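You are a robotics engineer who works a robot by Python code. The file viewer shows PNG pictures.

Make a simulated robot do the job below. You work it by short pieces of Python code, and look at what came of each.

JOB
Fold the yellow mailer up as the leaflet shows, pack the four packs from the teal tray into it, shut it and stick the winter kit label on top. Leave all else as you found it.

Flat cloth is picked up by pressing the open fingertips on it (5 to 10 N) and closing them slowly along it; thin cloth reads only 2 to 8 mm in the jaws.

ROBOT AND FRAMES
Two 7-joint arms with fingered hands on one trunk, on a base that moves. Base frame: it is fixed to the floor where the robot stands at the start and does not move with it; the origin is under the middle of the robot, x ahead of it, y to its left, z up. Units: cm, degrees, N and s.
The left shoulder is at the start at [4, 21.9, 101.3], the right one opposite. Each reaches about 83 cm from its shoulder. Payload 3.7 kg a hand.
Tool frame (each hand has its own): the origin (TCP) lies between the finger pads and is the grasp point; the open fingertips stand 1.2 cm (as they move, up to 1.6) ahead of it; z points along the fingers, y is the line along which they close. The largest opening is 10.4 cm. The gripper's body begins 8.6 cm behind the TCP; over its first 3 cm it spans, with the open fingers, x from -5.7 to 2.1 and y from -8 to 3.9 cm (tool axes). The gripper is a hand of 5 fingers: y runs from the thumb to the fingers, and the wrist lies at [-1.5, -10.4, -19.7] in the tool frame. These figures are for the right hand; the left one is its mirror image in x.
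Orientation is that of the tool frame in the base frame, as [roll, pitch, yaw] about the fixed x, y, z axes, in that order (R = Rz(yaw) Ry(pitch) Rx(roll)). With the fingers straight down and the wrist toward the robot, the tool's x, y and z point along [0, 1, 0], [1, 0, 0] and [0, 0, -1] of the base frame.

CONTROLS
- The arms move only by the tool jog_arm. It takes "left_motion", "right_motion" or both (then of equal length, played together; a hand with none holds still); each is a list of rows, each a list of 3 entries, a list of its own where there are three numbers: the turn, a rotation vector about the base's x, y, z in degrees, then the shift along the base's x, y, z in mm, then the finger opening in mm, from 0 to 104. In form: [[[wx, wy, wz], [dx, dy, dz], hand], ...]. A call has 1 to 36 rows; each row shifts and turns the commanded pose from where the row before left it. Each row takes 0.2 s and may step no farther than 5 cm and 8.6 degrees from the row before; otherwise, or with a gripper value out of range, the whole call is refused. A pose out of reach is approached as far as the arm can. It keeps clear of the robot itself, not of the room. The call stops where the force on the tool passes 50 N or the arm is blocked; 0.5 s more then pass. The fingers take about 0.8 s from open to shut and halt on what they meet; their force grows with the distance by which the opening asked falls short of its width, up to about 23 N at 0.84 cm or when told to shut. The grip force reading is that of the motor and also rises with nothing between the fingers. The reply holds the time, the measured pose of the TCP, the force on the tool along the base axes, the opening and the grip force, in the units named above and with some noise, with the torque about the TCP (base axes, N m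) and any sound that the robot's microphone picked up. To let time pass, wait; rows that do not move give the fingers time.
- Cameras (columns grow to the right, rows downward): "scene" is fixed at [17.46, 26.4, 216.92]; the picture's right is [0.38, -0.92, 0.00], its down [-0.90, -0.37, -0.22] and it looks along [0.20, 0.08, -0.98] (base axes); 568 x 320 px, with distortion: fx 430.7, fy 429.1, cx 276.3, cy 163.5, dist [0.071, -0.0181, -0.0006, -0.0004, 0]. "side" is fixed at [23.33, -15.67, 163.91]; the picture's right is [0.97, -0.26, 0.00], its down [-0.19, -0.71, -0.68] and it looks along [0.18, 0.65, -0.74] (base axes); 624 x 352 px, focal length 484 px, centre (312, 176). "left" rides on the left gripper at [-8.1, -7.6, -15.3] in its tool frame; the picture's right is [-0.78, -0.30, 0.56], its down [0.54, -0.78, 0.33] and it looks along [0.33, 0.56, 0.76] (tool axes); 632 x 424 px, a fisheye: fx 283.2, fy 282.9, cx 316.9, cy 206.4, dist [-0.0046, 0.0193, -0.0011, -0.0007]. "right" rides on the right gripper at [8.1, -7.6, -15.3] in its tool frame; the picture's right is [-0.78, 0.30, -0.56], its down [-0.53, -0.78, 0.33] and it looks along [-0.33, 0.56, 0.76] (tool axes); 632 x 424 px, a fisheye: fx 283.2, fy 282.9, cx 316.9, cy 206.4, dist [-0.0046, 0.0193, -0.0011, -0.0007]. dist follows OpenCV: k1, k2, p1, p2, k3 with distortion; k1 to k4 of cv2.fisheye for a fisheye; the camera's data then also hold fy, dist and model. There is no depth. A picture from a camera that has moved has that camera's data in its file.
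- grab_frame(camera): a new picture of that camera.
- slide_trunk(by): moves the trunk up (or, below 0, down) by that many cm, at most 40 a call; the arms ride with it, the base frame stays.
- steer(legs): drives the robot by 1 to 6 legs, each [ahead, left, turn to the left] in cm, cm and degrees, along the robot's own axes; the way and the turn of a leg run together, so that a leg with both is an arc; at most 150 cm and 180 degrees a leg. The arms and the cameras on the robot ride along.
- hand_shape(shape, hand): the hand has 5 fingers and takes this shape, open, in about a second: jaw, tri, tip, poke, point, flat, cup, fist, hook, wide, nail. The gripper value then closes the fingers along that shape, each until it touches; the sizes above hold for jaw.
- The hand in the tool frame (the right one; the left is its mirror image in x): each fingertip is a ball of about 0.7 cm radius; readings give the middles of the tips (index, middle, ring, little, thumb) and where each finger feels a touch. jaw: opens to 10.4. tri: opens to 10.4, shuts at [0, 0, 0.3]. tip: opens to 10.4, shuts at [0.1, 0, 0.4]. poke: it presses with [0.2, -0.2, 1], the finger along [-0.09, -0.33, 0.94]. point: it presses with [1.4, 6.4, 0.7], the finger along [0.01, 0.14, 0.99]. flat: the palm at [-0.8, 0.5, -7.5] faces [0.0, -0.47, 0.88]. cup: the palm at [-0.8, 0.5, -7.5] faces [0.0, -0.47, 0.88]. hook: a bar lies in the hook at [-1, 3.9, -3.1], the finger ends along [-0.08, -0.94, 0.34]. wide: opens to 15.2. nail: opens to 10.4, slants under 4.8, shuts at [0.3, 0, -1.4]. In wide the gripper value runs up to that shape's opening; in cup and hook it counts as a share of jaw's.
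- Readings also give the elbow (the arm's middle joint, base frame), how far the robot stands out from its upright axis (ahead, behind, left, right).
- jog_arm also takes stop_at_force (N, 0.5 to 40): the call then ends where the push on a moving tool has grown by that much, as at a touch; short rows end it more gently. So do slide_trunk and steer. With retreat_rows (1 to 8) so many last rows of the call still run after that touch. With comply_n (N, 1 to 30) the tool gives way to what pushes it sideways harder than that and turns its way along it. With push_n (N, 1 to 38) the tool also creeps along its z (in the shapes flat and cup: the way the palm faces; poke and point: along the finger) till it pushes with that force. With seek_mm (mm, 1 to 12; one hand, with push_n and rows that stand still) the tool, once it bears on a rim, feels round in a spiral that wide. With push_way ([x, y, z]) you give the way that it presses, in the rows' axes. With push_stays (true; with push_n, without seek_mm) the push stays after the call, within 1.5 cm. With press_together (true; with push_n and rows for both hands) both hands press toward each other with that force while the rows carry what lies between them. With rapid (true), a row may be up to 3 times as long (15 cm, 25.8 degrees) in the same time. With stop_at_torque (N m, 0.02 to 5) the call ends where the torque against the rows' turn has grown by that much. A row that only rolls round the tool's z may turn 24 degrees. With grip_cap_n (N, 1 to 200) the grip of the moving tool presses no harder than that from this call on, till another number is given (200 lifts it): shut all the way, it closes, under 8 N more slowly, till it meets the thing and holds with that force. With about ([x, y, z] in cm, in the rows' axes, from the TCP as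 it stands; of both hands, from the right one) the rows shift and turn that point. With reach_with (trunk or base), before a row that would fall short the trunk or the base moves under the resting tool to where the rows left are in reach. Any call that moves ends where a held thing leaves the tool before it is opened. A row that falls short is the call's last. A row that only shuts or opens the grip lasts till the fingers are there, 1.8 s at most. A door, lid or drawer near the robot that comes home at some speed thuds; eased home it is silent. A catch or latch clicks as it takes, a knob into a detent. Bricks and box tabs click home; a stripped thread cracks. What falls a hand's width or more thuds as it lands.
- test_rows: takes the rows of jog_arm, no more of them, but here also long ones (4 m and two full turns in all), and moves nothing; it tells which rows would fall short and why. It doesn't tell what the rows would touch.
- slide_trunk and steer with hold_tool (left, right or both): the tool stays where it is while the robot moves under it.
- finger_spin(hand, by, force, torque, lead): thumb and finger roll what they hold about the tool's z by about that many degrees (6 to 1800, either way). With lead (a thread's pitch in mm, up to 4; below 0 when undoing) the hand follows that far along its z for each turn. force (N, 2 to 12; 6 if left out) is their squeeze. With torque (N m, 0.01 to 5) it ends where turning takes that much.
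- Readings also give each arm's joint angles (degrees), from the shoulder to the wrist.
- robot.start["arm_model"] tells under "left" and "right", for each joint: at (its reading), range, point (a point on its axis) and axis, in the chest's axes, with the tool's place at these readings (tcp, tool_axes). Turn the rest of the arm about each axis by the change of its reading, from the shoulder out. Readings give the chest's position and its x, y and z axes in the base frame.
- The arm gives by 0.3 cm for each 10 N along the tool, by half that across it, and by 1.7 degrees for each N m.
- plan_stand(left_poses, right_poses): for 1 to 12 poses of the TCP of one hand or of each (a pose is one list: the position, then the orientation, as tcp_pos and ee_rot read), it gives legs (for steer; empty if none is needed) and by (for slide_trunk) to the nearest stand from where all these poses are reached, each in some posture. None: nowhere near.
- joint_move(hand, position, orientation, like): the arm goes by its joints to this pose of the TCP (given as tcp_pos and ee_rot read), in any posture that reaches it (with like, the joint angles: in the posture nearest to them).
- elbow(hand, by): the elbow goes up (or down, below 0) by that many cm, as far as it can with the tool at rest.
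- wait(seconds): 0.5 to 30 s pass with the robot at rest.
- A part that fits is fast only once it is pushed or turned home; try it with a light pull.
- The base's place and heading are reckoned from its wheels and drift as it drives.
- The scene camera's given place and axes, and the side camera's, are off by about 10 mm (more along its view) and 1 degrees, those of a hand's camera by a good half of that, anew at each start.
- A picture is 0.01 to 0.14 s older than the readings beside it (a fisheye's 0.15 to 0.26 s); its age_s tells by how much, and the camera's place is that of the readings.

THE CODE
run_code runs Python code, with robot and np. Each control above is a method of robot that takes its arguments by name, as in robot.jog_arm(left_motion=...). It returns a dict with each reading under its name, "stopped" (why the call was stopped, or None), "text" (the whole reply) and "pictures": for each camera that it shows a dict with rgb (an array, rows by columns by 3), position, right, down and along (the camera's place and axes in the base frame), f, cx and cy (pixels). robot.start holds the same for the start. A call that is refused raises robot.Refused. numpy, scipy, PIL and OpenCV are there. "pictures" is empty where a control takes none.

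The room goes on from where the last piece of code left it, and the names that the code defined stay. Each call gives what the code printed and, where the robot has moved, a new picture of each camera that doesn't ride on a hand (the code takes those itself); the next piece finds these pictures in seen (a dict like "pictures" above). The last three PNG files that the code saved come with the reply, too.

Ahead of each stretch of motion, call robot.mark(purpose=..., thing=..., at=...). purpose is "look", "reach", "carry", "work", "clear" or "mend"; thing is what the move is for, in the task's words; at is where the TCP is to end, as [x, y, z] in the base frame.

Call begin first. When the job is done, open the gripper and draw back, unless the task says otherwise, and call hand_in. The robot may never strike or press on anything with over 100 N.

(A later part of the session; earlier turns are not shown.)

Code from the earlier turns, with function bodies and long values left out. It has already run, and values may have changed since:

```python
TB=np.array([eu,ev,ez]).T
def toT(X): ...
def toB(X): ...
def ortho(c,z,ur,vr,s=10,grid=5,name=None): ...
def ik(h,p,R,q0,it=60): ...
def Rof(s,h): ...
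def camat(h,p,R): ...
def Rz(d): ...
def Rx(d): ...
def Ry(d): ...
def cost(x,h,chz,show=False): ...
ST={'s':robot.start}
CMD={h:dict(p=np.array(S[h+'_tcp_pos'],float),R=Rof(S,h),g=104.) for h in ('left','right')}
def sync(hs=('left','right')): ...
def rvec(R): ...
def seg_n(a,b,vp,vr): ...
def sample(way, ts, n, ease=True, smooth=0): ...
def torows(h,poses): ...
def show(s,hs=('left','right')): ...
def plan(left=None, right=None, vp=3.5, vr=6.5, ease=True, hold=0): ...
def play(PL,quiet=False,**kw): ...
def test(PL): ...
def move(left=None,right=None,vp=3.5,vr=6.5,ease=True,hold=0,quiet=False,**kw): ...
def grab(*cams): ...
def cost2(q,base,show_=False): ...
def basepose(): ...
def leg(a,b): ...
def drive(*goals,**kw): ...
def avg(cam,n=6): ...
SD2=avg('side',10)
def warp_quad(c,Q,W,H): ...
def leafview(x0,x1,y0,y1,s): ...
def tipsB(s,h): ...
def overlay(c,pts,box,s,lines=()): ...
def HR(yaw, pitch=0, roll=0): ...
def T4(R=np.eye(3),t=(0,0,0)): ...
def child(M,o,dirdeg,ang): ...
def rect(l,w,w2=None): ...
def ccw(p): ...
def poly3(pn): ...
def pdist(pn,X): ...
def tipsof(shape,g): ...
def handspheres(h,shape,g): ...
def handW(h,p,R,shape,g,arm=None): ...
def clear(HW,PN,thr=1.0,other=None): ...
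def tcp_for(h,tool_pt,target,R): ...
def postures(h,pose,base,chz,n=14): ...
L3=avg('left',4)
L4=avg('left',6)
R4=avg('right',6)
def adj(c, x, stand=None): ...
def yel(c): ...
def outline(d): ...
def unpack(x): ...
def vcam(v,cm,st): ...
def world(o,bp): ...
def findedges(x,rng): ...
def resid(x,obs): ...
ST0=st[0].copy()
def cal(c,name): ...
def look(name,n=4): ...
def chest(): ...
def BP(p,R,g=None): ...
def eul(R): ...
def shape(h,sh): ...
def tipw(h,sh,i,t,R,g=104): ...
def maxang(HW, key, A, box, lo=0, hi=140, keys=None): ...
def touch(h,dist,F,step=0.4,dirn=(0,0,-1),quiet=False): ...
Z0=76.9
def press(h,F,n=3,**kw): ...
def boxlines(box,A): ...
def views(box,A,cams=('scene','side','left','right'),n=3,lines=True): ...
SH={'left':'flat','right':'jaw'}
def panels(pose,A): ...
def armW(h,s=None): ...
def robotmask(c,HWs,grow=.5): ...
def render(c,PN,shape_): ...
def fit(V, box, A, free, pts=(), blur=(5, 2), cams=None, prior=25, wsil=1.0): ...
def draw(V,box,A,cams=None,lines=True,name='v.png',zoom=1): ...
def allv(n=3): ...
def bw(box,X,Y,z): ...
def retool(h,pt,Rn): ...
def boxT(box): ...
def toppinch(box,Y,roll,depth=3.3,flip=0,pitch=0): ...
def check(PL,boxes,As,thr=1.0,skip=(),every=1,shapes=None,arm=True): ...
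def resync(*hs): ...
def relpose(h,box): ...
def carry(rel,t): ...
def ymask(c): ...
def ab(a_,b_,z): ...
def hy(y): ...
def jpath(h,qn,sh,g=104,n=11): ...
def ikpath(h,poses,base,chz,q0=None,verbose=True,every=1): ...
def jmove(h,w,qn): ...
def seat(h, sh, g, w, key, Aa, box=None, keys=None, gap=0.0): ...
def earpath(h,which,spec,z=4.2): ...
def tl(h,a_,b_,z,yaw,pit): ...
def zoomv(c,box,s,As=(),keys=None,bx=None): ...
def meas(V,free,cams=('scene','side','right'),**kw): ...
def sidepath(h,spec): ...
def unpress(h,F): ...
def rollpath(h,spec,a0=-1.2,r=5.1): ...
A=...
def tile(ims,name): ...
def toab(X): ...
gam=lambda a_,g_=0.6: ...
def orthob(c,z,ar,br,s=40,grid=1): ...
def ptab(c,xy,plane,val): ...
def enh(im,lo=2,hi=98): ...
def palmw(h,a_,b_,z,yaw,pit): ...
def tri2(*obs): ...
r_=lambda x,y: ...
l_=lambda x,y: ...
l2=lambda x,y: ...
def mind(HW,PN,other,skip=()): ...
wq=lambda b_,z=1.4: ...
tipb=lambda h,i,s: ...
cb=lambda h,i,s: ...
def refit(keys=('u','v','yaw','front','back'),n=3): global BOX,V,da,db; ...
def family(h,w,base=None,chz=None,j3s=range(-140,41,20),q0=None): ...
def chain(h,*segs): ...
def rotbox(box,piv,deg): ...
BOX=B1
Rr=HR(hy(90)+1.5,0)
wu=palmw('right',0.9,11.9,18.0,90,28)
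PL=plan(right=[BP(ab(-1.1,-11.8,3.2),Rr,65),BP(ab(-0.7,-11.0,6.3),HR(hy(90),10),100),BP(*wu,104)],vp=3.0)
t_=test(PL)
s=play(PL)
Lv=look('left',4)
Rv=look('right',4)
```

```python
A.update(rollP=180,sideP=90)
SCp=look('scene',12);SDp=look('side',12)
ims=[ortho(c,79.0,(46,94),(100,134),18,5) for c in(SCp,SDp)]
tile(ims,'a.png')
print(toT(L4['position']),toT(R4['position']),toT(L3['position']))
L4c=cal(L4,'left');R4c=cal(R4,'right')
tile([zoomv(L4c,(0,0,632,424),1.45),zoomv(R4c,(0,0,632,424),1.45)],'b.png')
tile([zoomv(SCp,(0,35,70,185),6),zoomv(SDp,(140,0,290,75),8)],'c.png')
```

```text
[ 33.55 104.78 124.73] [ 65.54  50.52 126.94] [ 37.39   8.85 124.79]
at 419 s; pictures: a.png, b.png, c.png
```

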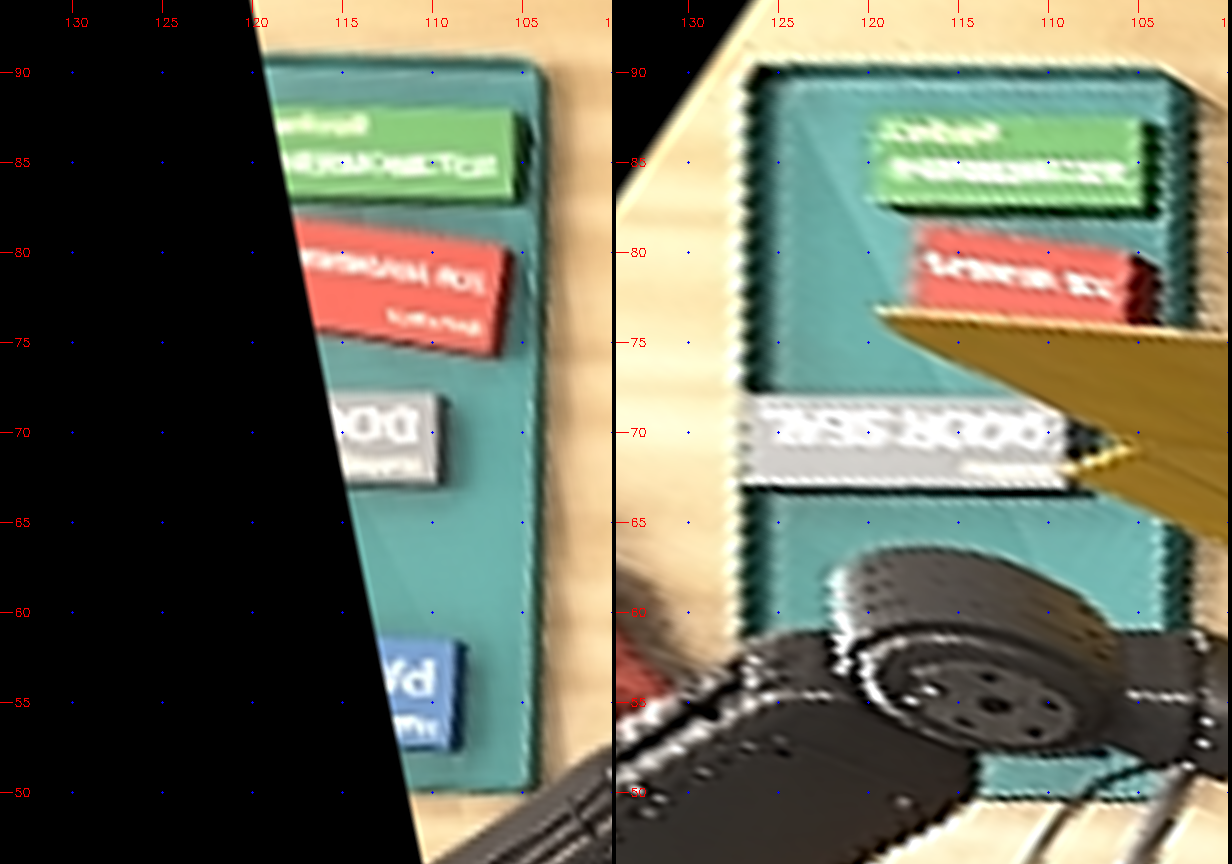

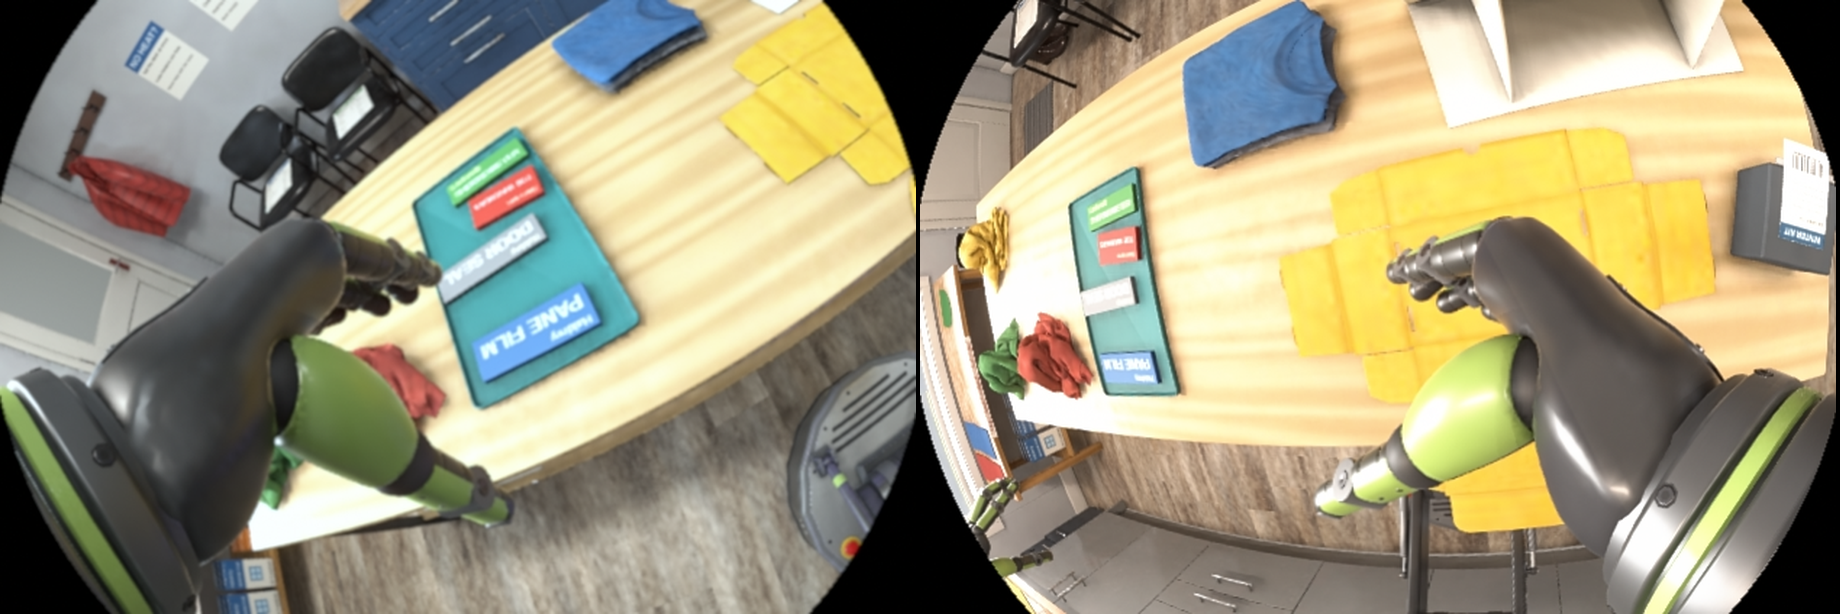

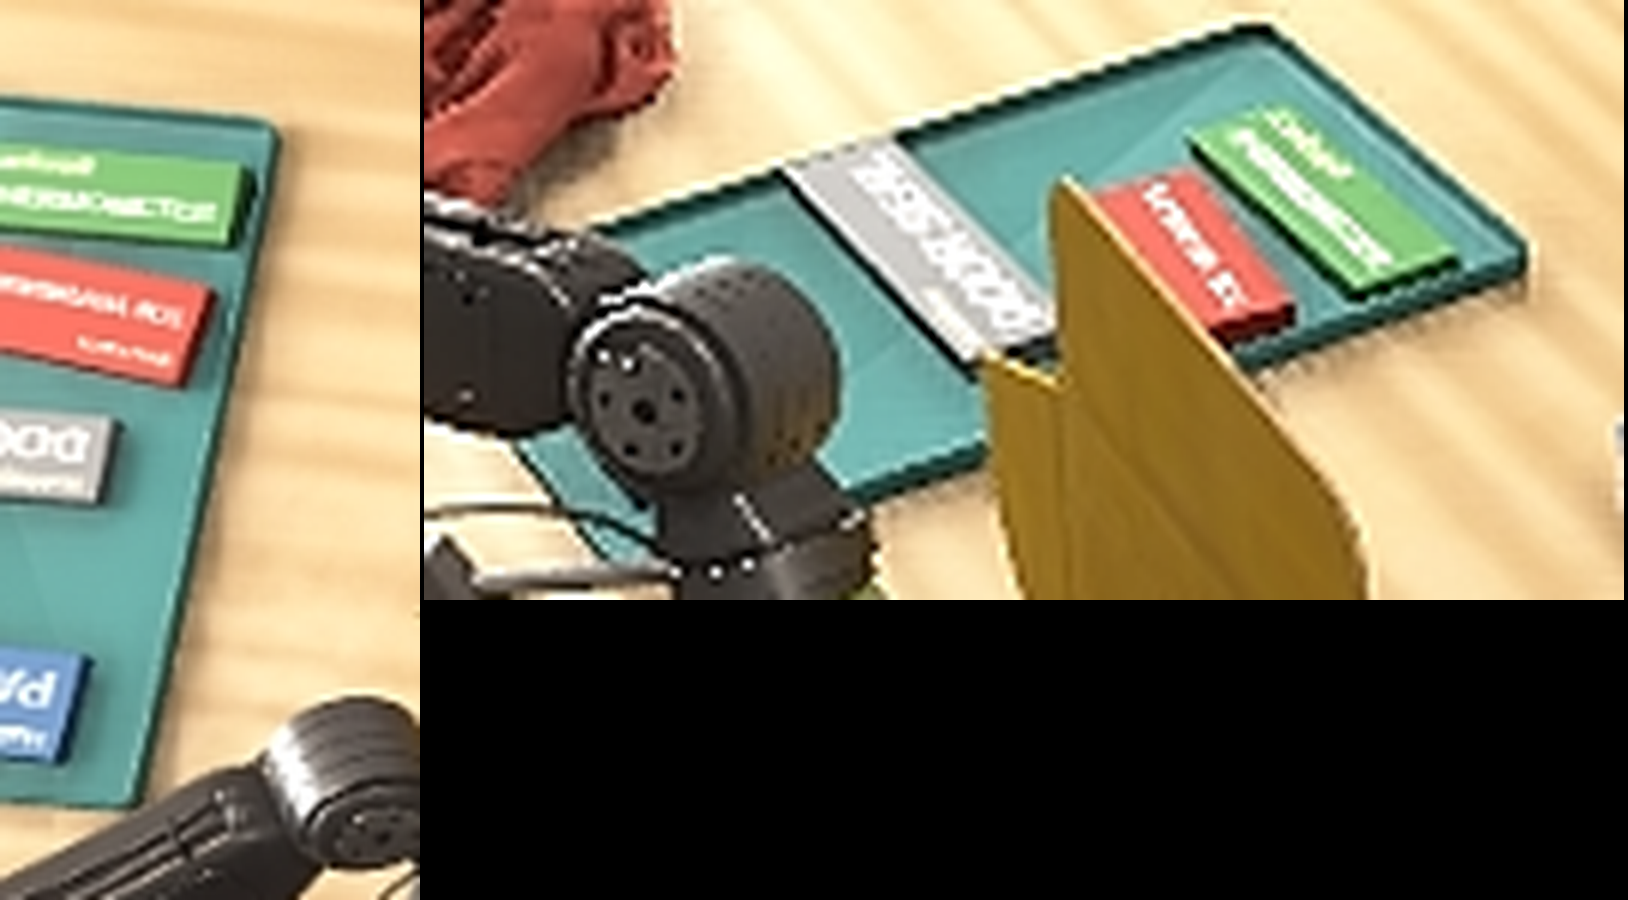

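```python
tile([ortho(L4c,79.0,(46,94),(100,134),20,5),ortho(R4c,79.0,(46,94),(100,134),20,5)],'a.png')
tile([ortho(cal(SD2,'side'),79.0,(46,94),(100,134),20,5),zoomv(L4c,(270,70,450,295),4.2)],'b.png')
print(ST0)
```

```text
[ 0.57  0.47 -0.87]
at 419 s; pictures: a.png, b.png
```

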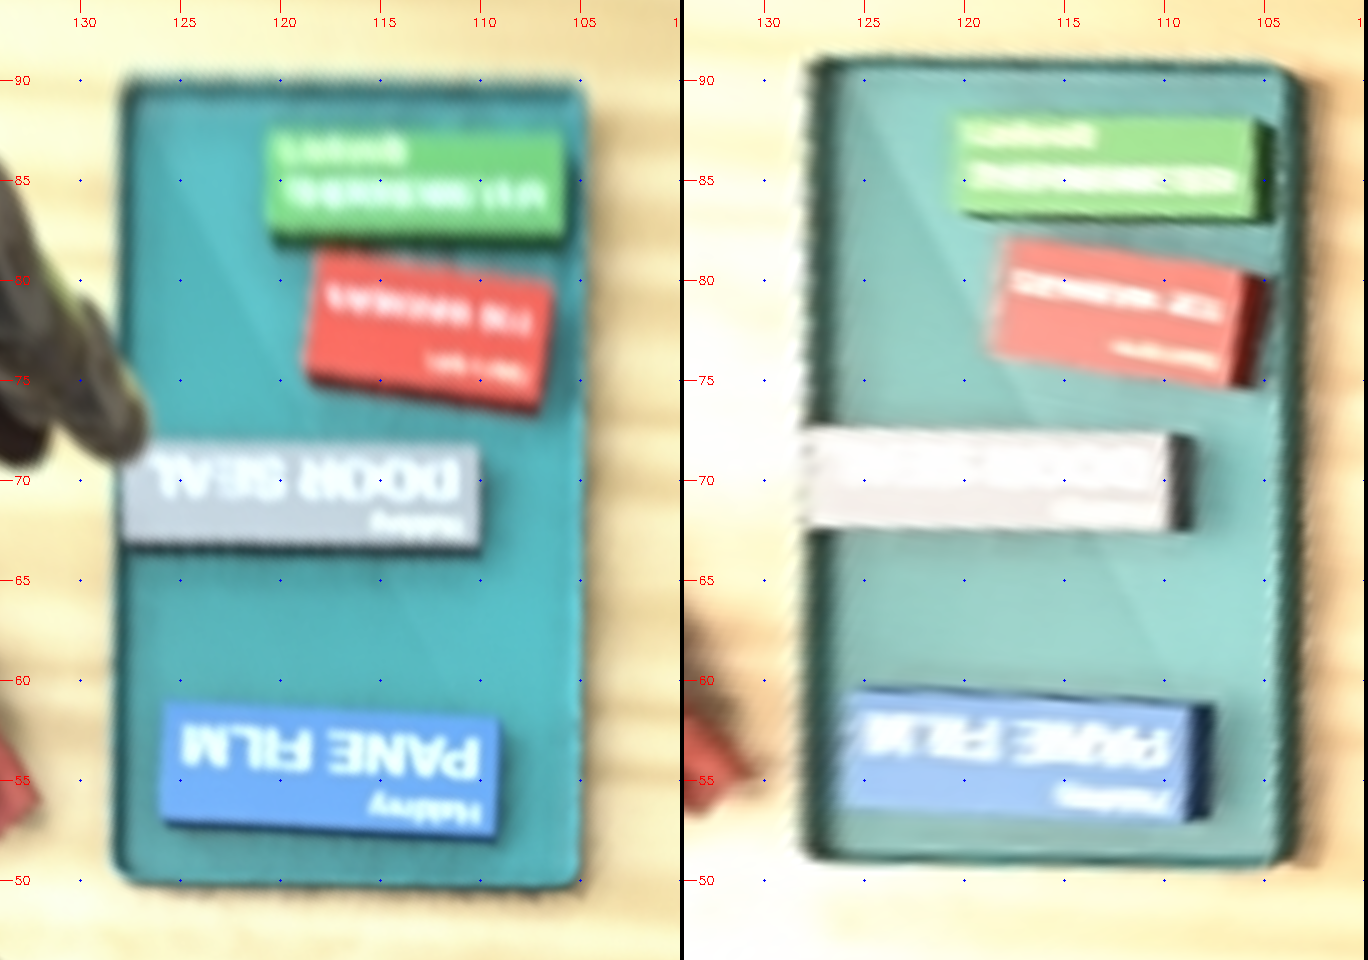

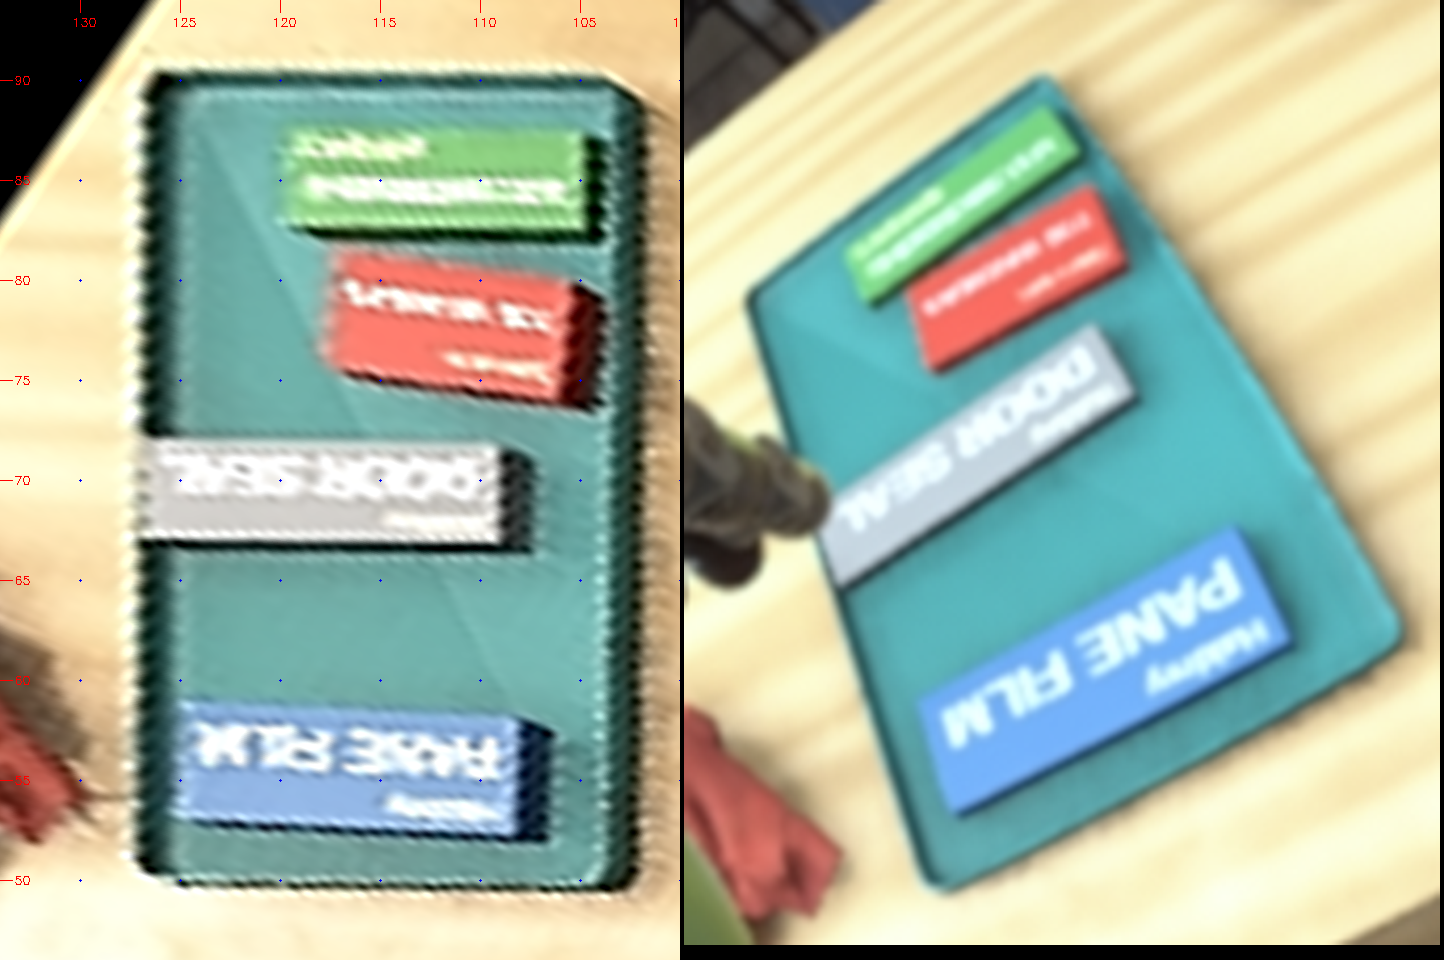

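```python
PK={'blue':dict(c=np.array([56.0,117.6]),yaw=-3,L=17,W=6,H=1.15),'grey':dict(c=np.array([69.9,119.2]),yaw=-0.5,L=18,W=5,H=1.1),
    'red':dict(c=np.array([78.3,112.5]),yaw=-8,L=12,W=6,H=1.2),'green':dict(c=np.array([85.7,113.3]),yaw=-0.5,L=15,W=5,H=1.0)}
for st,chz in(((10,88,-15),108),((10,88,-15),112),((10,86,-18),110)):
    ctr=np.array([st[0]+47*np.cos(np.radians(st[2])),st[1]+47*np.sin(np.radians(st[2]))]);print(st,chz,ctr.round(1))
    q=np.array([30,35,-20,100,10,-60,0.])
    for k,p in PK.items():
        ps=[(np.r_[p['c'],93],HR(p['yaw'])),(np.r_[p['c'],78.4],HR(p['yaw'])),(np.r_[p['c'],90],HR(p['yaw'])),(np.r_[ctr+[2,18],92],HR(st[2])),(np.r_[ctr,90],HR(st[2])),(np.r_[ctr,79],HR(st[2]))]
        o=ikpath('left',[x for x in ps for _ in range(3)],st,chz,q,False);q=o[-1][0]
        print(' ',k,o[5][0].round(),np.round(o[5][1],1),'| over',o[14][0].round(),'| in',o[-1][0].round(),o[-1][2][3].round())
```

```text
(10, 88, -15) 108 [55.4 75.8]
  blue [-16.  45.  23. 128.  39. -81.  24.] [0. 0.] | over [  75.   17.  -71.  110.   43. -104.   78.] | in [ 65.  19. -80. 107.  31. -93.  81.] [ 49. 109.  95.]
  grey [ 58.  78. -71.  98.  56. -50.  46.] [0. 0.] | over [  80.   19.  -76.  110.   47. -100.   81.] | in [ 70.  20. -85. 107.  34. -90.  85.] [ 49. 109.  98.]
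  red [ 64.  59. -69.  77.  60. -52.  30.] [0. 0.] | over [  80.   19.  -76.  110.   47. -100.   81.] | in [ 70.  20. -85. 107.  34. -90.  85.] [ 49. 109.  98.]
  green [ 69.  44. -66.  49.  60. -52.  22.] [0. 0.] | over [  80.   19.  -76.  110.   47. -100.   81.] | in [ 69.  20. -85. 107.  34. -90.  85.] [ 49. 109.  98.]
(10, 88, -15) 112 [55.4 75.8]
  blue [-16.  38.  21. 125.  33. -78.  18.] [0. 0.] | over [  61.   14.  -63.  110.   29. -106.   69.] | in [ 51.  17. -71. 104.  19. -93.  72.] [ 45. 109.  93.]
  grey [ 42.  74. -57.  95.  50. -48.  46.] [0. 0.] | over [  70.   18.  -73.  110.   37. -101.   78.] | in [ 60.  19. -81. 104.  26. -89.  80.] [ 47. 109.  97.]
  red [ 55.  55. -61.  74.  56. -50.  28.] [0. 0.] | over [  70.   18.  -73.  110.   38. -101.   78.] | in [ 61.  19. -82. 104.  26. -89.  81.] [ 48. 109.  97.]
  green [ 64.  40. -60.  44.  56. -49.  19.] [0. 0.] | over [  70.   18.  -73.  110.   38. -101.   78.] | in [ 61.  19. -82. 104.  26. -89.  81.] [ 48. 109.  97.]
(10, 86, -18) 110 [54.7 71.5]
  blue [-21.  37.  33. 126.  39. -80.  14.] [0. 0.] | over [  69.   17.  -68.  110.   37. -104.   75.] | in [ 59.  19. -77. 106.  26. -92.  78.] [ 48. 105.  95.]
  grey [ 55.  83. -74.  97.  56. -42.  47.] [0. 0.] | over [ 78.  19. -77. 110.  44. -99.  82.] | in [ 68.  20. -86. 106.  32. -88.  85.] [ 50. 105.  99.]
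  red [ 61.  65. -70.  77.  62. -47.  29.] [0. 0.] | over [ 77.  19. -77. 110.  44. -99.  81.] | in [ 67.  20. -86. 106.  31. -89.  85.] [ 50. 105.  98.]
  green [ 65.  50. -64.  50.  62. -49.  21.] [0. 0.] | over [  76.   18.  -75.  110.   43. -100.   80.] | in [ 66.  19. -84. 106.  30. -89.  83.] [ 50. 105.  98.]
at 419 s; pictures: none, as the robot has not moved
```

```python
for st,chz,lat in(((10.5,88,-15),119,0),((10.5,88,-15),119,4),((10.5,88,-15),115,3)):
    c_,s_=np.cos(np.radians(st[2])),np.sin(np.radians(st[2]));ctr=np.array([st[0]+47*c_-lat*s_,st[1]+47*s_+lat*c_]);print(st,chz,ctr.round(1))
    q=np.array([10,35,-10,110,10,-70,20.])
    for k,p in PK.items():
        ps=[(np.r_[p['c'],90],HR(p['yaw'])),(np.r_[p['c'],78.4],HR(p['yaw'])),(np.r_[p['c'],88],HR(p['yaw'])),(np.r_[ctr+[2,18],89],HR(st[2])),(np.r_[ctr,88],HR(st[2])),(np.r_[ctr,79],HR(st[2]))]
        o=ikpath('left',[x for x in ps for _ in range(3)],st,chz,q,False);q=o[-1][0]
        print(' ',k,o[5][0].round(),np.round(o[5][1],1),'| over',o[14][0].round(),'| in',o[-1][0].round(),o[-1][2][3].round())
print(ST['s']['stands out'])
```

```text
(10.5, 88, -15) 119 [55.9 75.8]
  blue [-18.  28.  19. 117.  27. -68.  10.] [0. 0.] | over [ 24.  -6. -35. 106. -12. -98.  32.] | in [ 18.  -2. -37.  97. -13. -83.  37.] [ 30. 103.  89.]
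  grey [ 10.  30.  12.  88.  25. -68.   3.] [0. 0.] | over [ 25.  -5. -36. 106. -12. -98.  33.] | in [ 18.  -2. -38.  97. -13. -83.  37.] [ 30. 103.  89.]
  red [ 30.  28.  -3.  67.  27. -61.  -1.] [0. 0.] | over [ 26.  -3. -38. 106.  -9. -99.  36.] | in [ 19.  -0. -40.  97. -11. -84.  40.] [ 31. 104.  90.]
  green [ 51.  25. -11.  33.  24. -48.  -0.] [0. 0.] | over [ 28.  -0. -41. 106.  -6. -99.  39.] | in [ 22.   2. -43.  97.  -9. -84.  44.] [ 33. 105.  90.]
(10.5, 88, -15) 119 [56.9 79.7]
  blue [-18.  28.  19. 117.  27. -68.  10.] [0. 0.] | over [ 23.  -0. -32. 110.  -8. -99.  30.] | in [ 16.   2. -34. 101. -10. -83.  34.] [ 30. 106.  89.]
  grey [ 10.  30.  11.  88.  26. -67.   4.] [0. 0.] | over [ 23.   0. -33. 110.  -7. -99.  31.] | in [ 16.   3. -35. 101.  -9. -83.  35.] [ 30. 106.  89.]
  red [ 30.  28.  -4.  67.  27. -61.  -1.] [0. 0.] | over [ 25.   2. -34. 110.  -5. -99.  33.] | in [ 17.   5. -37. 101.  -8. -83.  37.] [ 31. 106.  89.]
  green [ 51.  25. -11.  33.  24. -48.  -0.] [0. 0.] | over [ 26.   4. -37. 110.  -3. -99.  37.] | in [ 19.   7. -39. 101.  -6. -83.  40.] [ 32. 107.  90.]
(10.5, 88, -15) 115 [56.7 78.7]
  blue [-16.  29.  22. 122.  29. -76.  10.] [0. 0.] | over [  32.    3.  -38.  112.   -1. -106.   38.] | in [ 24.   6. -41. 105.  -4. -91.  41.] [ 34. 106.  87.]
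  grey [ 11.  35.   9.  93.  28. -72.   8.] [0. 0.] | over [  34.    5.  -40.  112.    2. -106.   41.] | in [ 26.   9. -44. 105.  -2. -91.  45.] [ 35. 107.  87.]
  red [ 32.  35. -12.  72.  33. -64.   6.] [0. 0.] | over [  37.    9.  -44.  112.    7. -106.   46.] | in [ 29.  12. -48. 105.   2. -91.  49.] [ 37. 109.  88.]
  green [ 52.  31. -23.  42.  32. -54.   7.] [0. 0.] | over [  41.   12.  -49.  112.   12. -105.   52.] | in [ 33.  15. -54. 105.   6. -91.  55.] [ 39. 110.  90.]
[48.8, 32.5, 45.5, 53.3]
at 419 s; pictures: none, as the robot has not moved
```

```python
STAND=(10.5,88,-15);BT=(56.4,77.8,165.0,Z0)
def rel2T(st,x,y): c_,s_=np.cos(np.radians(st[2])),np.sin(np.radians(st[2]));return np.array([st[0]+x*c_-y*s_,st[1]+x*s_+y*c_])
def T2rel(st,p): return Rz(-st[2])[:2,:2]@(np.array(p[:2])-st[:2])
BASE,CHZ=chest();bp=basepose();print(bp)
hov=rel2T(bp,*T2rel(STAND,PK['blue']['c']+[-2,-1]));hyaw=-3-STAND[2]+bp[2];print(hov,hyaw)
unpress('left',18);CMD['left']['p']=np.array(ST['s']['left_tcp_pos'])-[0,0,0.7]
Rl0=TB.T@Rof(ST['s'],'left');CMD['left']['R']=TB@HR(hy(-90),-15)
L=[(toT(ST['s']['left_tcp_pos'])+[0,0,2.0],HR(hy(-90),-15)),tl('left',-0.3,5,10.5,88,-12),tl('left',-1,19,15,65,-6),(np.r_[hov,92.0],HR(hyaw))]
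PLl=plan(left=[BP(*w,104) for w in L],vp=4.0,vr=7.5);print(len(PLl['left']))
arms=check(PLl,BOX,A,1.0);print([o[0].round() for o in arms['left'][::3]],arms['left'][-1][0].round(),arms['left'][-1][2][3].round());print(test(PLl))
```

```text
[ 4.75 66.43  0.7 ]
[ 38.89 105.74] 12.700000000000003
19
0 left ['middle3~base 0.0', 'thumb1~topM 0.7', 'thumb1~innerM 0.7', 'middle3~TABLE 0.2']
[array([ 54.,  32., -74.,  93.,  74., -70., -41.]), array([ 58.,  46., -67., 104.,  85., -75., -40.]), array([ 51.,  72., -60., 115.,  94., -63., -37.]), array([ 47.,  84., -60., 121.,  89., -50., -17.]), array([ 45.,  93., -63., 128.,  72., -41.,  13.]), array([ 46.,  99., -67., 132.,  53., -43.,  47.]), array([ 47., 100., -70., 135.,  42., -50.,  69.])] [ 47. 100. -70. 135.  42. -50.  69.] [  5. 120. 122.]
every row is in reach
left fingertips at the last pose, as now bent (base frame): [[11.0, 117.0, 94.3], [10.7, 119.5, 93.8], [8.8, 121.0, 94.3], [5.8, 121.7, 95.5], [9.1, 112.6, 96.5]]
at 419 s; pictures: scene, side
```

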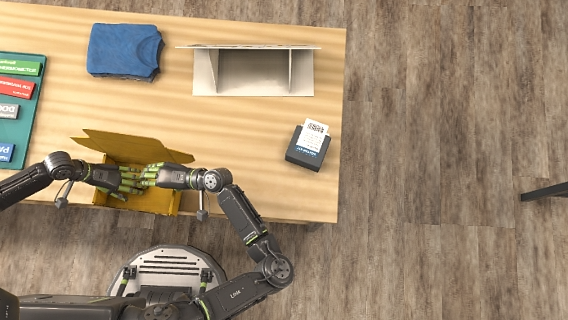

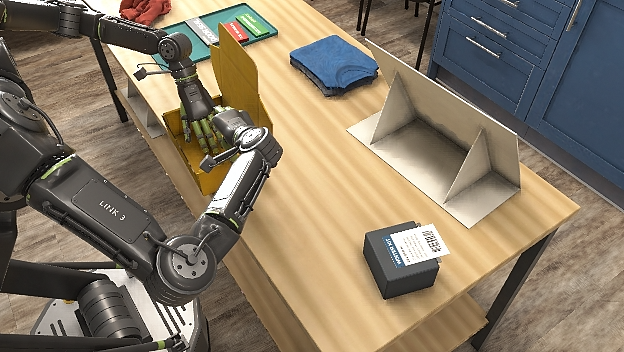

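```python
E=tl('left',-1,16,13.5,72,-8)
L=[(toT(ST['s']['left_tcp_pos'])+[0,0,2.0],HR(hy(-90),-15)),tl('left',-0.3,5,10.5,88,-12),E]
Rr=HR(hy(90)+1.5,0)
Rw=[BP(ab(-0.3,-9.6,10.5),HR(hy(90),23),100),BP(ab(-0.9,-11.4,7.5),HR(hy(90),8),60),BP(ab(-1.0,-11.7,4.8),Rr,30)]
PL=plan(left=[BP(*w,104) for w in L],right=Rw,vp=3.8,vr=7.0)
for g_ in(0,0): PL['left'].append(PL['left'][-1]);PL['right'].append(BP(ab(-1.0,-11.7,4.8),Rr,g_))
check({k:v[:-2] for k,v in PL.items()},BOX,A,0.7,arm=False);t_=test(PL);print(len(PL['left']),t_)
if t_.startswith('every'):
    robot.mark(purpose='reach',thing='mailer, by its right wall',at=toB(ab(-1.0,-11.7,4.8)).tolist())
    s=play(PL);resync('left');print([cb('right',i,s) for i in range(5)])
    fam=family('left',(np.r_[hov,92.0],HR(hyaw)),j3s=range(-60,61,20))
```

```text
0 left ['middle3~base -0.2', 'thumb1~topM 0.6', 'thumb1~innerM 0.6', 'middle3~TABLE 0.0']
10 every row is in reach
left fingertips at the last pose, as now bent (base frame): [[15.4, 92.2, 90.8], [17.8, 92.7, 90.2], [19.3, 94.5, 90.8], [20.0, 97.4, 92.3], [11.0, 93.8, 93.5]]
right fingertips at the last pose, as now bent (base frame): [[23.1, 70.4, 81.3], [24.6, 71.2, 81.4], [26.1, 71.8, 81.7], [27.7, 71.6, 83.5], [26.9, 59.5, 81.6]]
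t 422.3 stopped None
left T [43.09 92.18 89.36] err [-0.31  0.58 -0.55] rot err [-0.9 -1.3 -0.2] F [-1.07  0.26  0.  ] w 0.0 ff 0.0 q [ 49.  68. -58. 113.  93. -65. -41.]
right T [44.77 53.57 81.86] err [-0.18 -0.14  0.16] rot err [ 0.2 -0.   0.1] F [0.61 0.85 2.6 ] w 1.37 ff 23.1 q [ 44.  49. -63. 104.  86. -59. -46.]
  | left_mean force: [0.14, -0.19, -0.03]
  | right_mean force: [-0.27, 0.17, 1.07]
  | right_touch: [[0.63, 0.8, 0.36], [-1.09, 0.86, 0.23], [-2.72, 0.73, -0.02], [-4.12, 0.58, -1.22], [0.11, -0.09, -0.02]]
  | left joints allow a turn about the tool's z of: [160.0, -110.0]
  | right joints allow a turn about the tool's z of: [150.0, -160.0]
[array([ -1.82, -11.06,   4.6 ]), array([ -0.1 , -10.96,   4.73]), array([  1.53, -11.04,   4.99]), array([  2.93, -11.16,   6.19]), array([ -1.28, -11.94,   4.98])]
[ 36. 101. -60. 135.  42. -48.  72.] elbow [  6. 120. 123.] wrist [ 28. 105. 112.]
[ 11. 107. -40. 135.  38. -43.  81.] elbow [  8. 119. 127.] wrist [ 28. 105. 112.]
[-20. 129. -25. 135.  13. -31. 123.] elbow [ 16. 114. 137.] wrist [ 29. 105. 112.]
[-20.  51.  25. 135.  42. -84.  32.] elbow [  3. 113. 100.] wrist [ 29. 105. 112.]
[-52.  73.  40. 135.  45. -63.  52.] elbow [  3. 119. 113.] wrist [ 28. 105. 112.]
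[-65.  77.  51. 135.  46. -60.  56.] elbow [  3. 119. 116.] wrist [ 28. 105. 112.]
at 422 s; pictures: scene, side
```

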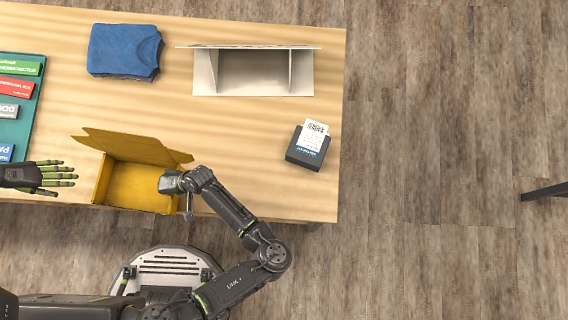

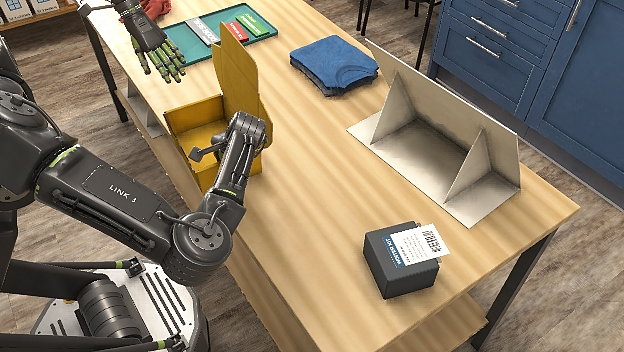

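```python
hov=rel2T(bp,*T2rel(STAND,PK['blue']['c']+[0,-0.5]));wh=(np.r_[hov,89.5],HR(hyaw))
o=ikpath('left',[wh]*3,BASE,CHZ,[-15,30,18,125,25,-80,10],False)[-1];print(o[0].round(),o[1],o[2][3].round());qh=o[0]
jpath('left',qh,'flat')
```

```text
[-10.  34.  25. 129.  34. -90.  14.] (np.float64(0.00010577227527637245), np.float64(0.0002545837837462418)) [  6. 107.  93.]
[43. 92. 90.] elbow [ 19. 117. 111.] []
[44. 91. 90.] elbow [ 19. 117. 109.] ['little3~wingM 5.5', 'middle3~sideM 5.9', 'middle3~topM 5.9']
[45. 90. 90.] elbow [ 19. 116. 107.] ['little3~wingM 4.4']
[45. 89. 91.] elbow [ 19. 115. 105.] ['ring3~wingM 3.5']
[46. 90. 91.] elbow [ 18. 114. 103.] ['middle3~lid 5.8', 'ring3~wingM 2.2']
[47. 91. 92.] elbow [ 17. 113. 101.] ['middle3~wingM 2.0']
[47. 92. 92.] elbow [ 15. 112.  99.] ['middle3~wingM 3.4']
[46. 95. 92.] elbow [ 13. 110.  97.] []
[45. 98. 91.] elbow [ 11. 109.  95.] []
[ 44. 102.  90.] elbow [  8. 108.  94.] []
[ 41. 107.  89.] elbow [  6. 107.  93.] []
at 422 s; pictures: none, as the robot has not moved
```

```python
robot.mark(purpose='reach',thing='blue pack in the teal tray',at=toB(np.r_[PK['blue']['c'],89.5]).tolist())
shape('left','jaw');SH['left']='jaw';CMD['left']['g']=104
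s=jmove('left',wh,qh)
refit(('u','v','yaw','front','back'))
rel=relpose('right',BOX);w1=carry(rel,BT);print(w1[0])
PLr=plan(right=[BP(*w1,0)],vp=2.2,vr=3);n=len(PLr['right'])
bs=[tuple(np.array(BOX)+(np.array(BT)-BOX)*(i+1)/n) for i in range(n)]
arms=check(PLr,bs,A,1.5,skip=('innerP','sideP','topP','feP','beP'));print(n,arms['right'][-1][0].round(),test(PLr))
print(clear(armW('left'),panels(BT,A),8))
```

```text
[[-0.6, 6.07, 0.08], [1.13, 6.24, 0.41], [2.84, 6.41, -0.09], [4.37, 5.91, -2.06], [-1.09, -5.17, 0.39]] 9.77
t 426.4 stopped None
left T [ 40.64 106.76  89.43] err [-0.04  0.   -0.07] rot err [ 0.  -0.   0.1] F [ 0.31 -0.32  0.7 ] w 10.17 ff 0.0 q [-10.  34.  25. 130.  34. -90.  15.]
right T [44.77 53.48 81.92] err [-0.18 -0.22  0.22] rot err [ 0.2 -0.   0. ] F [-1.55 -0.52  2.6 ] w 1.38 ff 22.8 q [ 44.  49. -63. 104.  86. -59. -46.]
  | right_touch: [[0.47, 0.77, 0.31], [-1.06, 0.7, 0.19], [-2.78, 0.62, -0.03], [-4.19, 0.61, -1.21], [-0.01, -0.24, -0.04]]
u=47.1(0.1) v=65.5(0.1) yaw=174.4(0.2) front=83.0(0.7) back=85.9(0.2) cost 173
[52.31 66.57 81.7 ]
8 [ 52.  25. -67.  86.  72. -58. -28.] every row is in reach
right fingertips at the last pose, as now bent (base frame): [[27.4, 81.0, 81.5], [28.9, 81.1, 81.6], [30.6, 81.4, 81.8], [32.0, 81.4, 83.0], [28.0, 79.1, 81.8]]
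[]
at 426 s; pictures: scene, side
```

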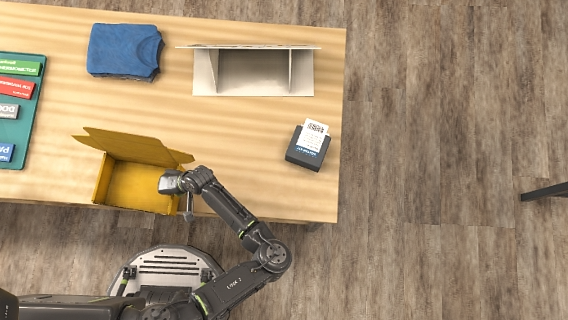

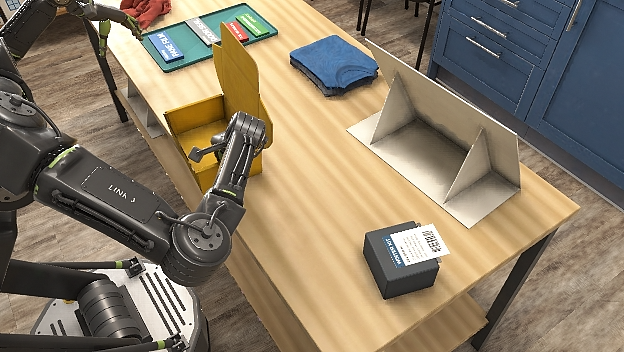

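```python
robot.mark(purpose='carry',thing='mailer, fully onto the table near the tray',at=toB(w1[0]).tolist())
w1=(w1[0]+[0,0,0.35],w1[1]);s=move(right=[BP(*w1,0)],vp=2.0,vr=3)
BOX=BT;refit(('u','v','yaw','front','back'))
print([cb('right',i,s) for i in range(5)])
wr=(np.r_[rel2T(bp,46,-28),93.5],HR(bp[2]+80,10))
PLr=plan(right=[BP(w1[0]+[0,0,0.6],w1[1],48),BP(w1[0]+[0,0,6.2],w1[1],50),BP(w1[0]+[-1,-6,10],w1[1],40),BP(*wr,20)],vp=4.0)
PLr['right']=[BP(*w1,40)]+PLr['right']
check({'right':PLr['right'][2:]},BOX,A,0.8,arm=False);t_=test(PLr);print(t_)
```

```text
t 428.8 stopped None
right T [52.29 66.51 82.22] err [-0.01 -0.06  0.17] rot err [0.  0.  0.1] F [ 0.07  0.82 -1.4 ] w 1.38 ff 22.9 q [ 53.  26. -67.  87.  73. -59. -28.]
  | right_touch: [[0.49, 0.69, 0.3], [-1.03, 0.66, 0.2], [-2.81, 0.61, 0.02], [-4.22, 0.51, -1.25], [0.0, -0.19, -0.02]]
  | right joints allow a turn about the tool's z of: [120.0, -110.0]
u=56.4(0.1) v=78.1(0.1) yaw=165.5(0.2) front=84.0(0.7) back=85.4(0.2) cost 202
[array([ -1.55, -11.59,   5.02]), array([ -0.03, -11.55,   5.12]), array([  1.75, -11.53,   5.3 ]), array([  3.17, -11.57,   6.57]), array([ -1.02, -12.45,   5.34])]
every row is in reach
right fingertips at the last pose, as now bent (base frame): [[35.2, 54.4, 93.5], [36.7, 54.7, 93.6], [38.4, 54.9, 93.8], [39.8, 54.8, 95.0], [35.9, 52.6, 93.5]]
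at 429 s; pictures: scene, side
```

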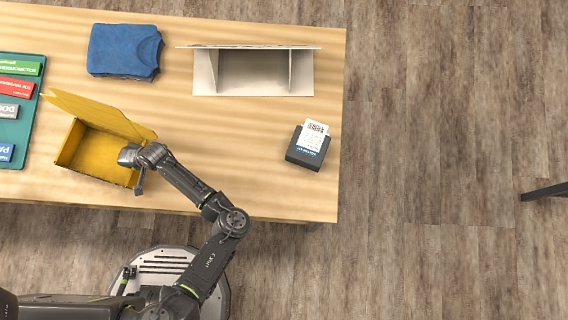

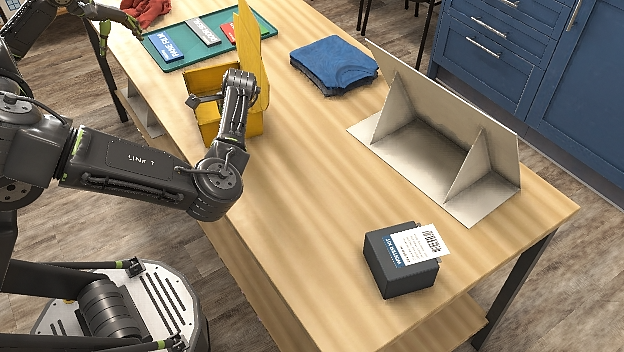

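```python
robot.mark(purpose='clear',thing='mailer',at=toB(wr[0]).tolist())
s=play(PLr);resync('right')
refit(('u','v','yaw'));Bpre=BOX
robot.mark(purpose='reach',thing='blue pack in the teal tray',at=toB(np.r_[PK['blue']['c'],89.5]).tolist())
Rl_,Rr_=CMD['left']['R'],CMD['right']['R']
s=drive(STAND);BASE,CHZ=chest();print(BASE,CHZ)
V=allv(4);draw(V,BOX,A)
```

```text
t 433.3 stopped None
right T [51.11 38.83 93.54] err [ 0.02 -0.17  0.04] rot err [-0.1 -0.   0.1] F [0.26 0.44 0.5 ] w 1.8 ff 0.0 q [ 46.  62. -44.  89. 113. -74. -66.]
  | right joints allow a turn about the tool's z of: [200.0, -130.0]
u=56.3(0.0) v=78.0(0.1) yaw=165.1(0.2) cost 182
[[np.float64(3.03), np.float64(22.19), np.float64(-15.7)]] -> [ 10.72  88.24 -15.  ]
t 435.5 stopped None
left T [ 55.99 117.45  89.51] err [0. 0. 0.] rot err [0. 0. 0.] F [ 0.32  0.63 -0.4 ] w 10.17 ff 0.0 q [-10.  34.  25. 130.  34. -90.  15.]
right T [47.66 49.26 93.64] err [0. 0. 0.] rot err [0. 0. 0.] F [ 0.51  0.25 -0.1 ] w 1.82 ff 0.0 q [ 46.  62. -44.  89. 113. -74. -66.]
(np.float64(10.542801789469241), np.float64(88.36940777456847), np.float64(-14.748253894294281)) 118.9
at 436 s; pictures: scene, side, v.png
```

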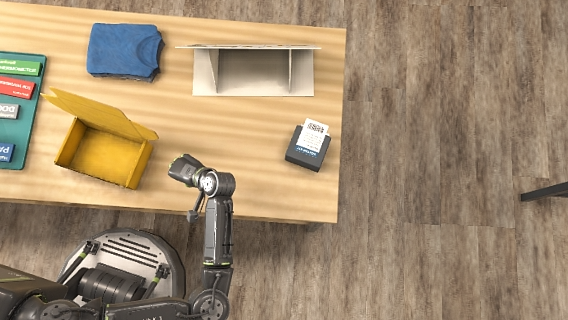

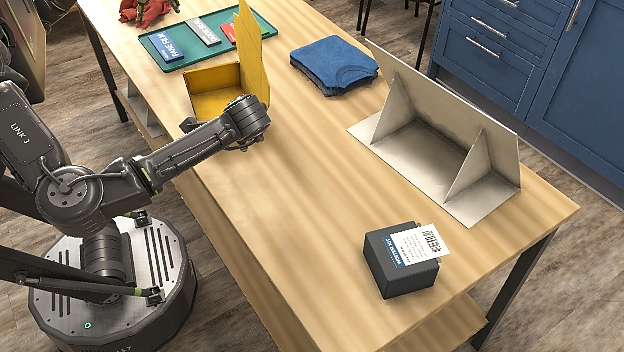

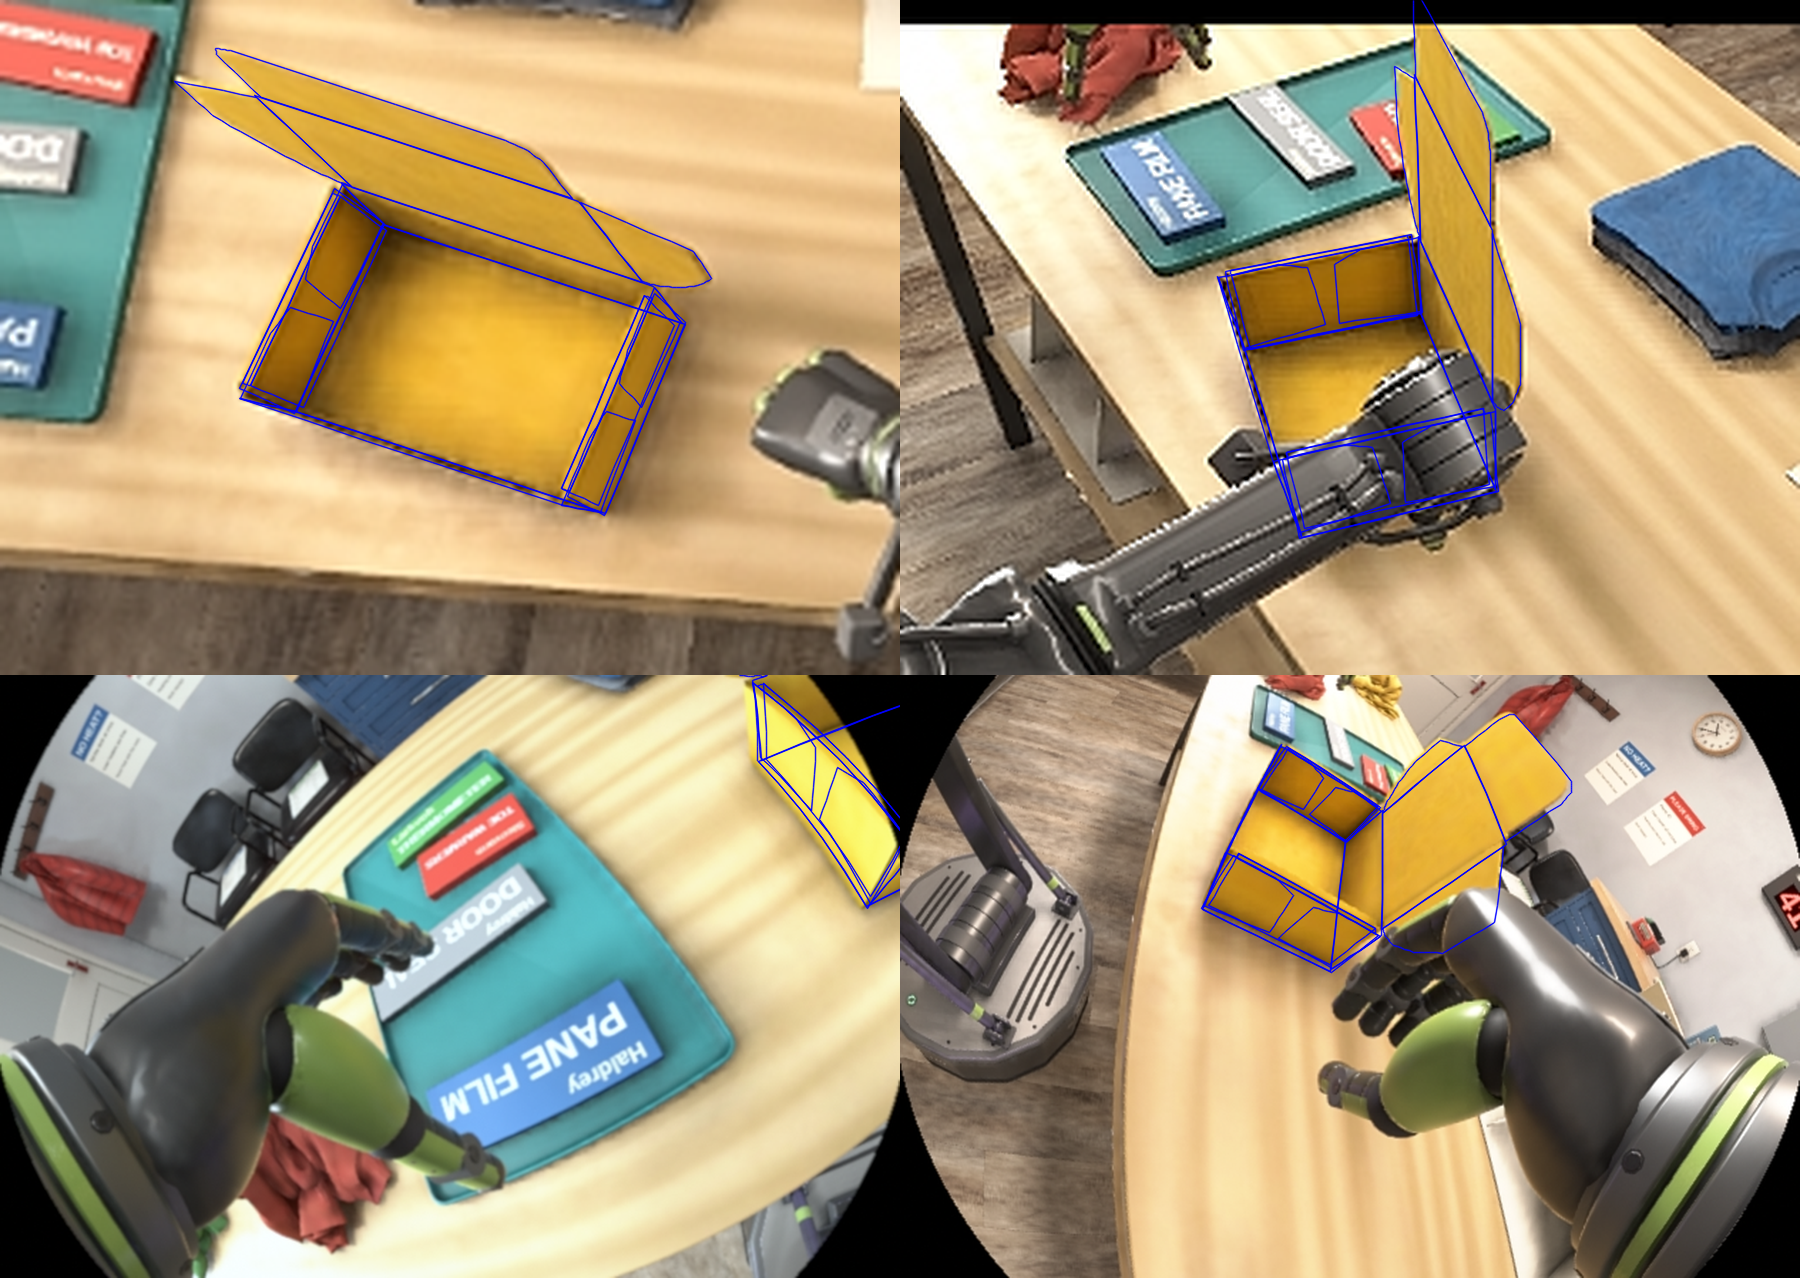

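```python
Bh,_=fit(V,BOX,A,['u','v','yaw'],cams=['right','left']);Bf,_=fit(V,BOX,A,['u','v','yaw'],cams=['scene','side']);Br,_=fit(V,BOX,A,['u','v','yaw'],cams=['right'])
Lp=look('left',6)
tile([ortho(Lp,78.2,(46,94),(100,134),20,5),ortho(V['scene'],78.2,(46,94),(100,134),20,5)],'a.png')
tile([ortho(V['right'],78.2,(46,94),(100,134),20,5),ortho(V['side'],78.2,(46,94),(100,134),20,5)],'b.png')
print(toT(Lp['position']))
```

```text
u=56.5(0.1) v=78.6(0.1) yaw=165.0(0.4) cost 53
u=56.4(0.1) v=77.7(0.1) yaw=164.9(0.3) cost 20
u=56.4(0.1) v=78.5(0.1) yaw=165.3(0.5) cost 49
[ 48.41 109.75 104.04]
at 436 s; pictures: a.png, b.png
```

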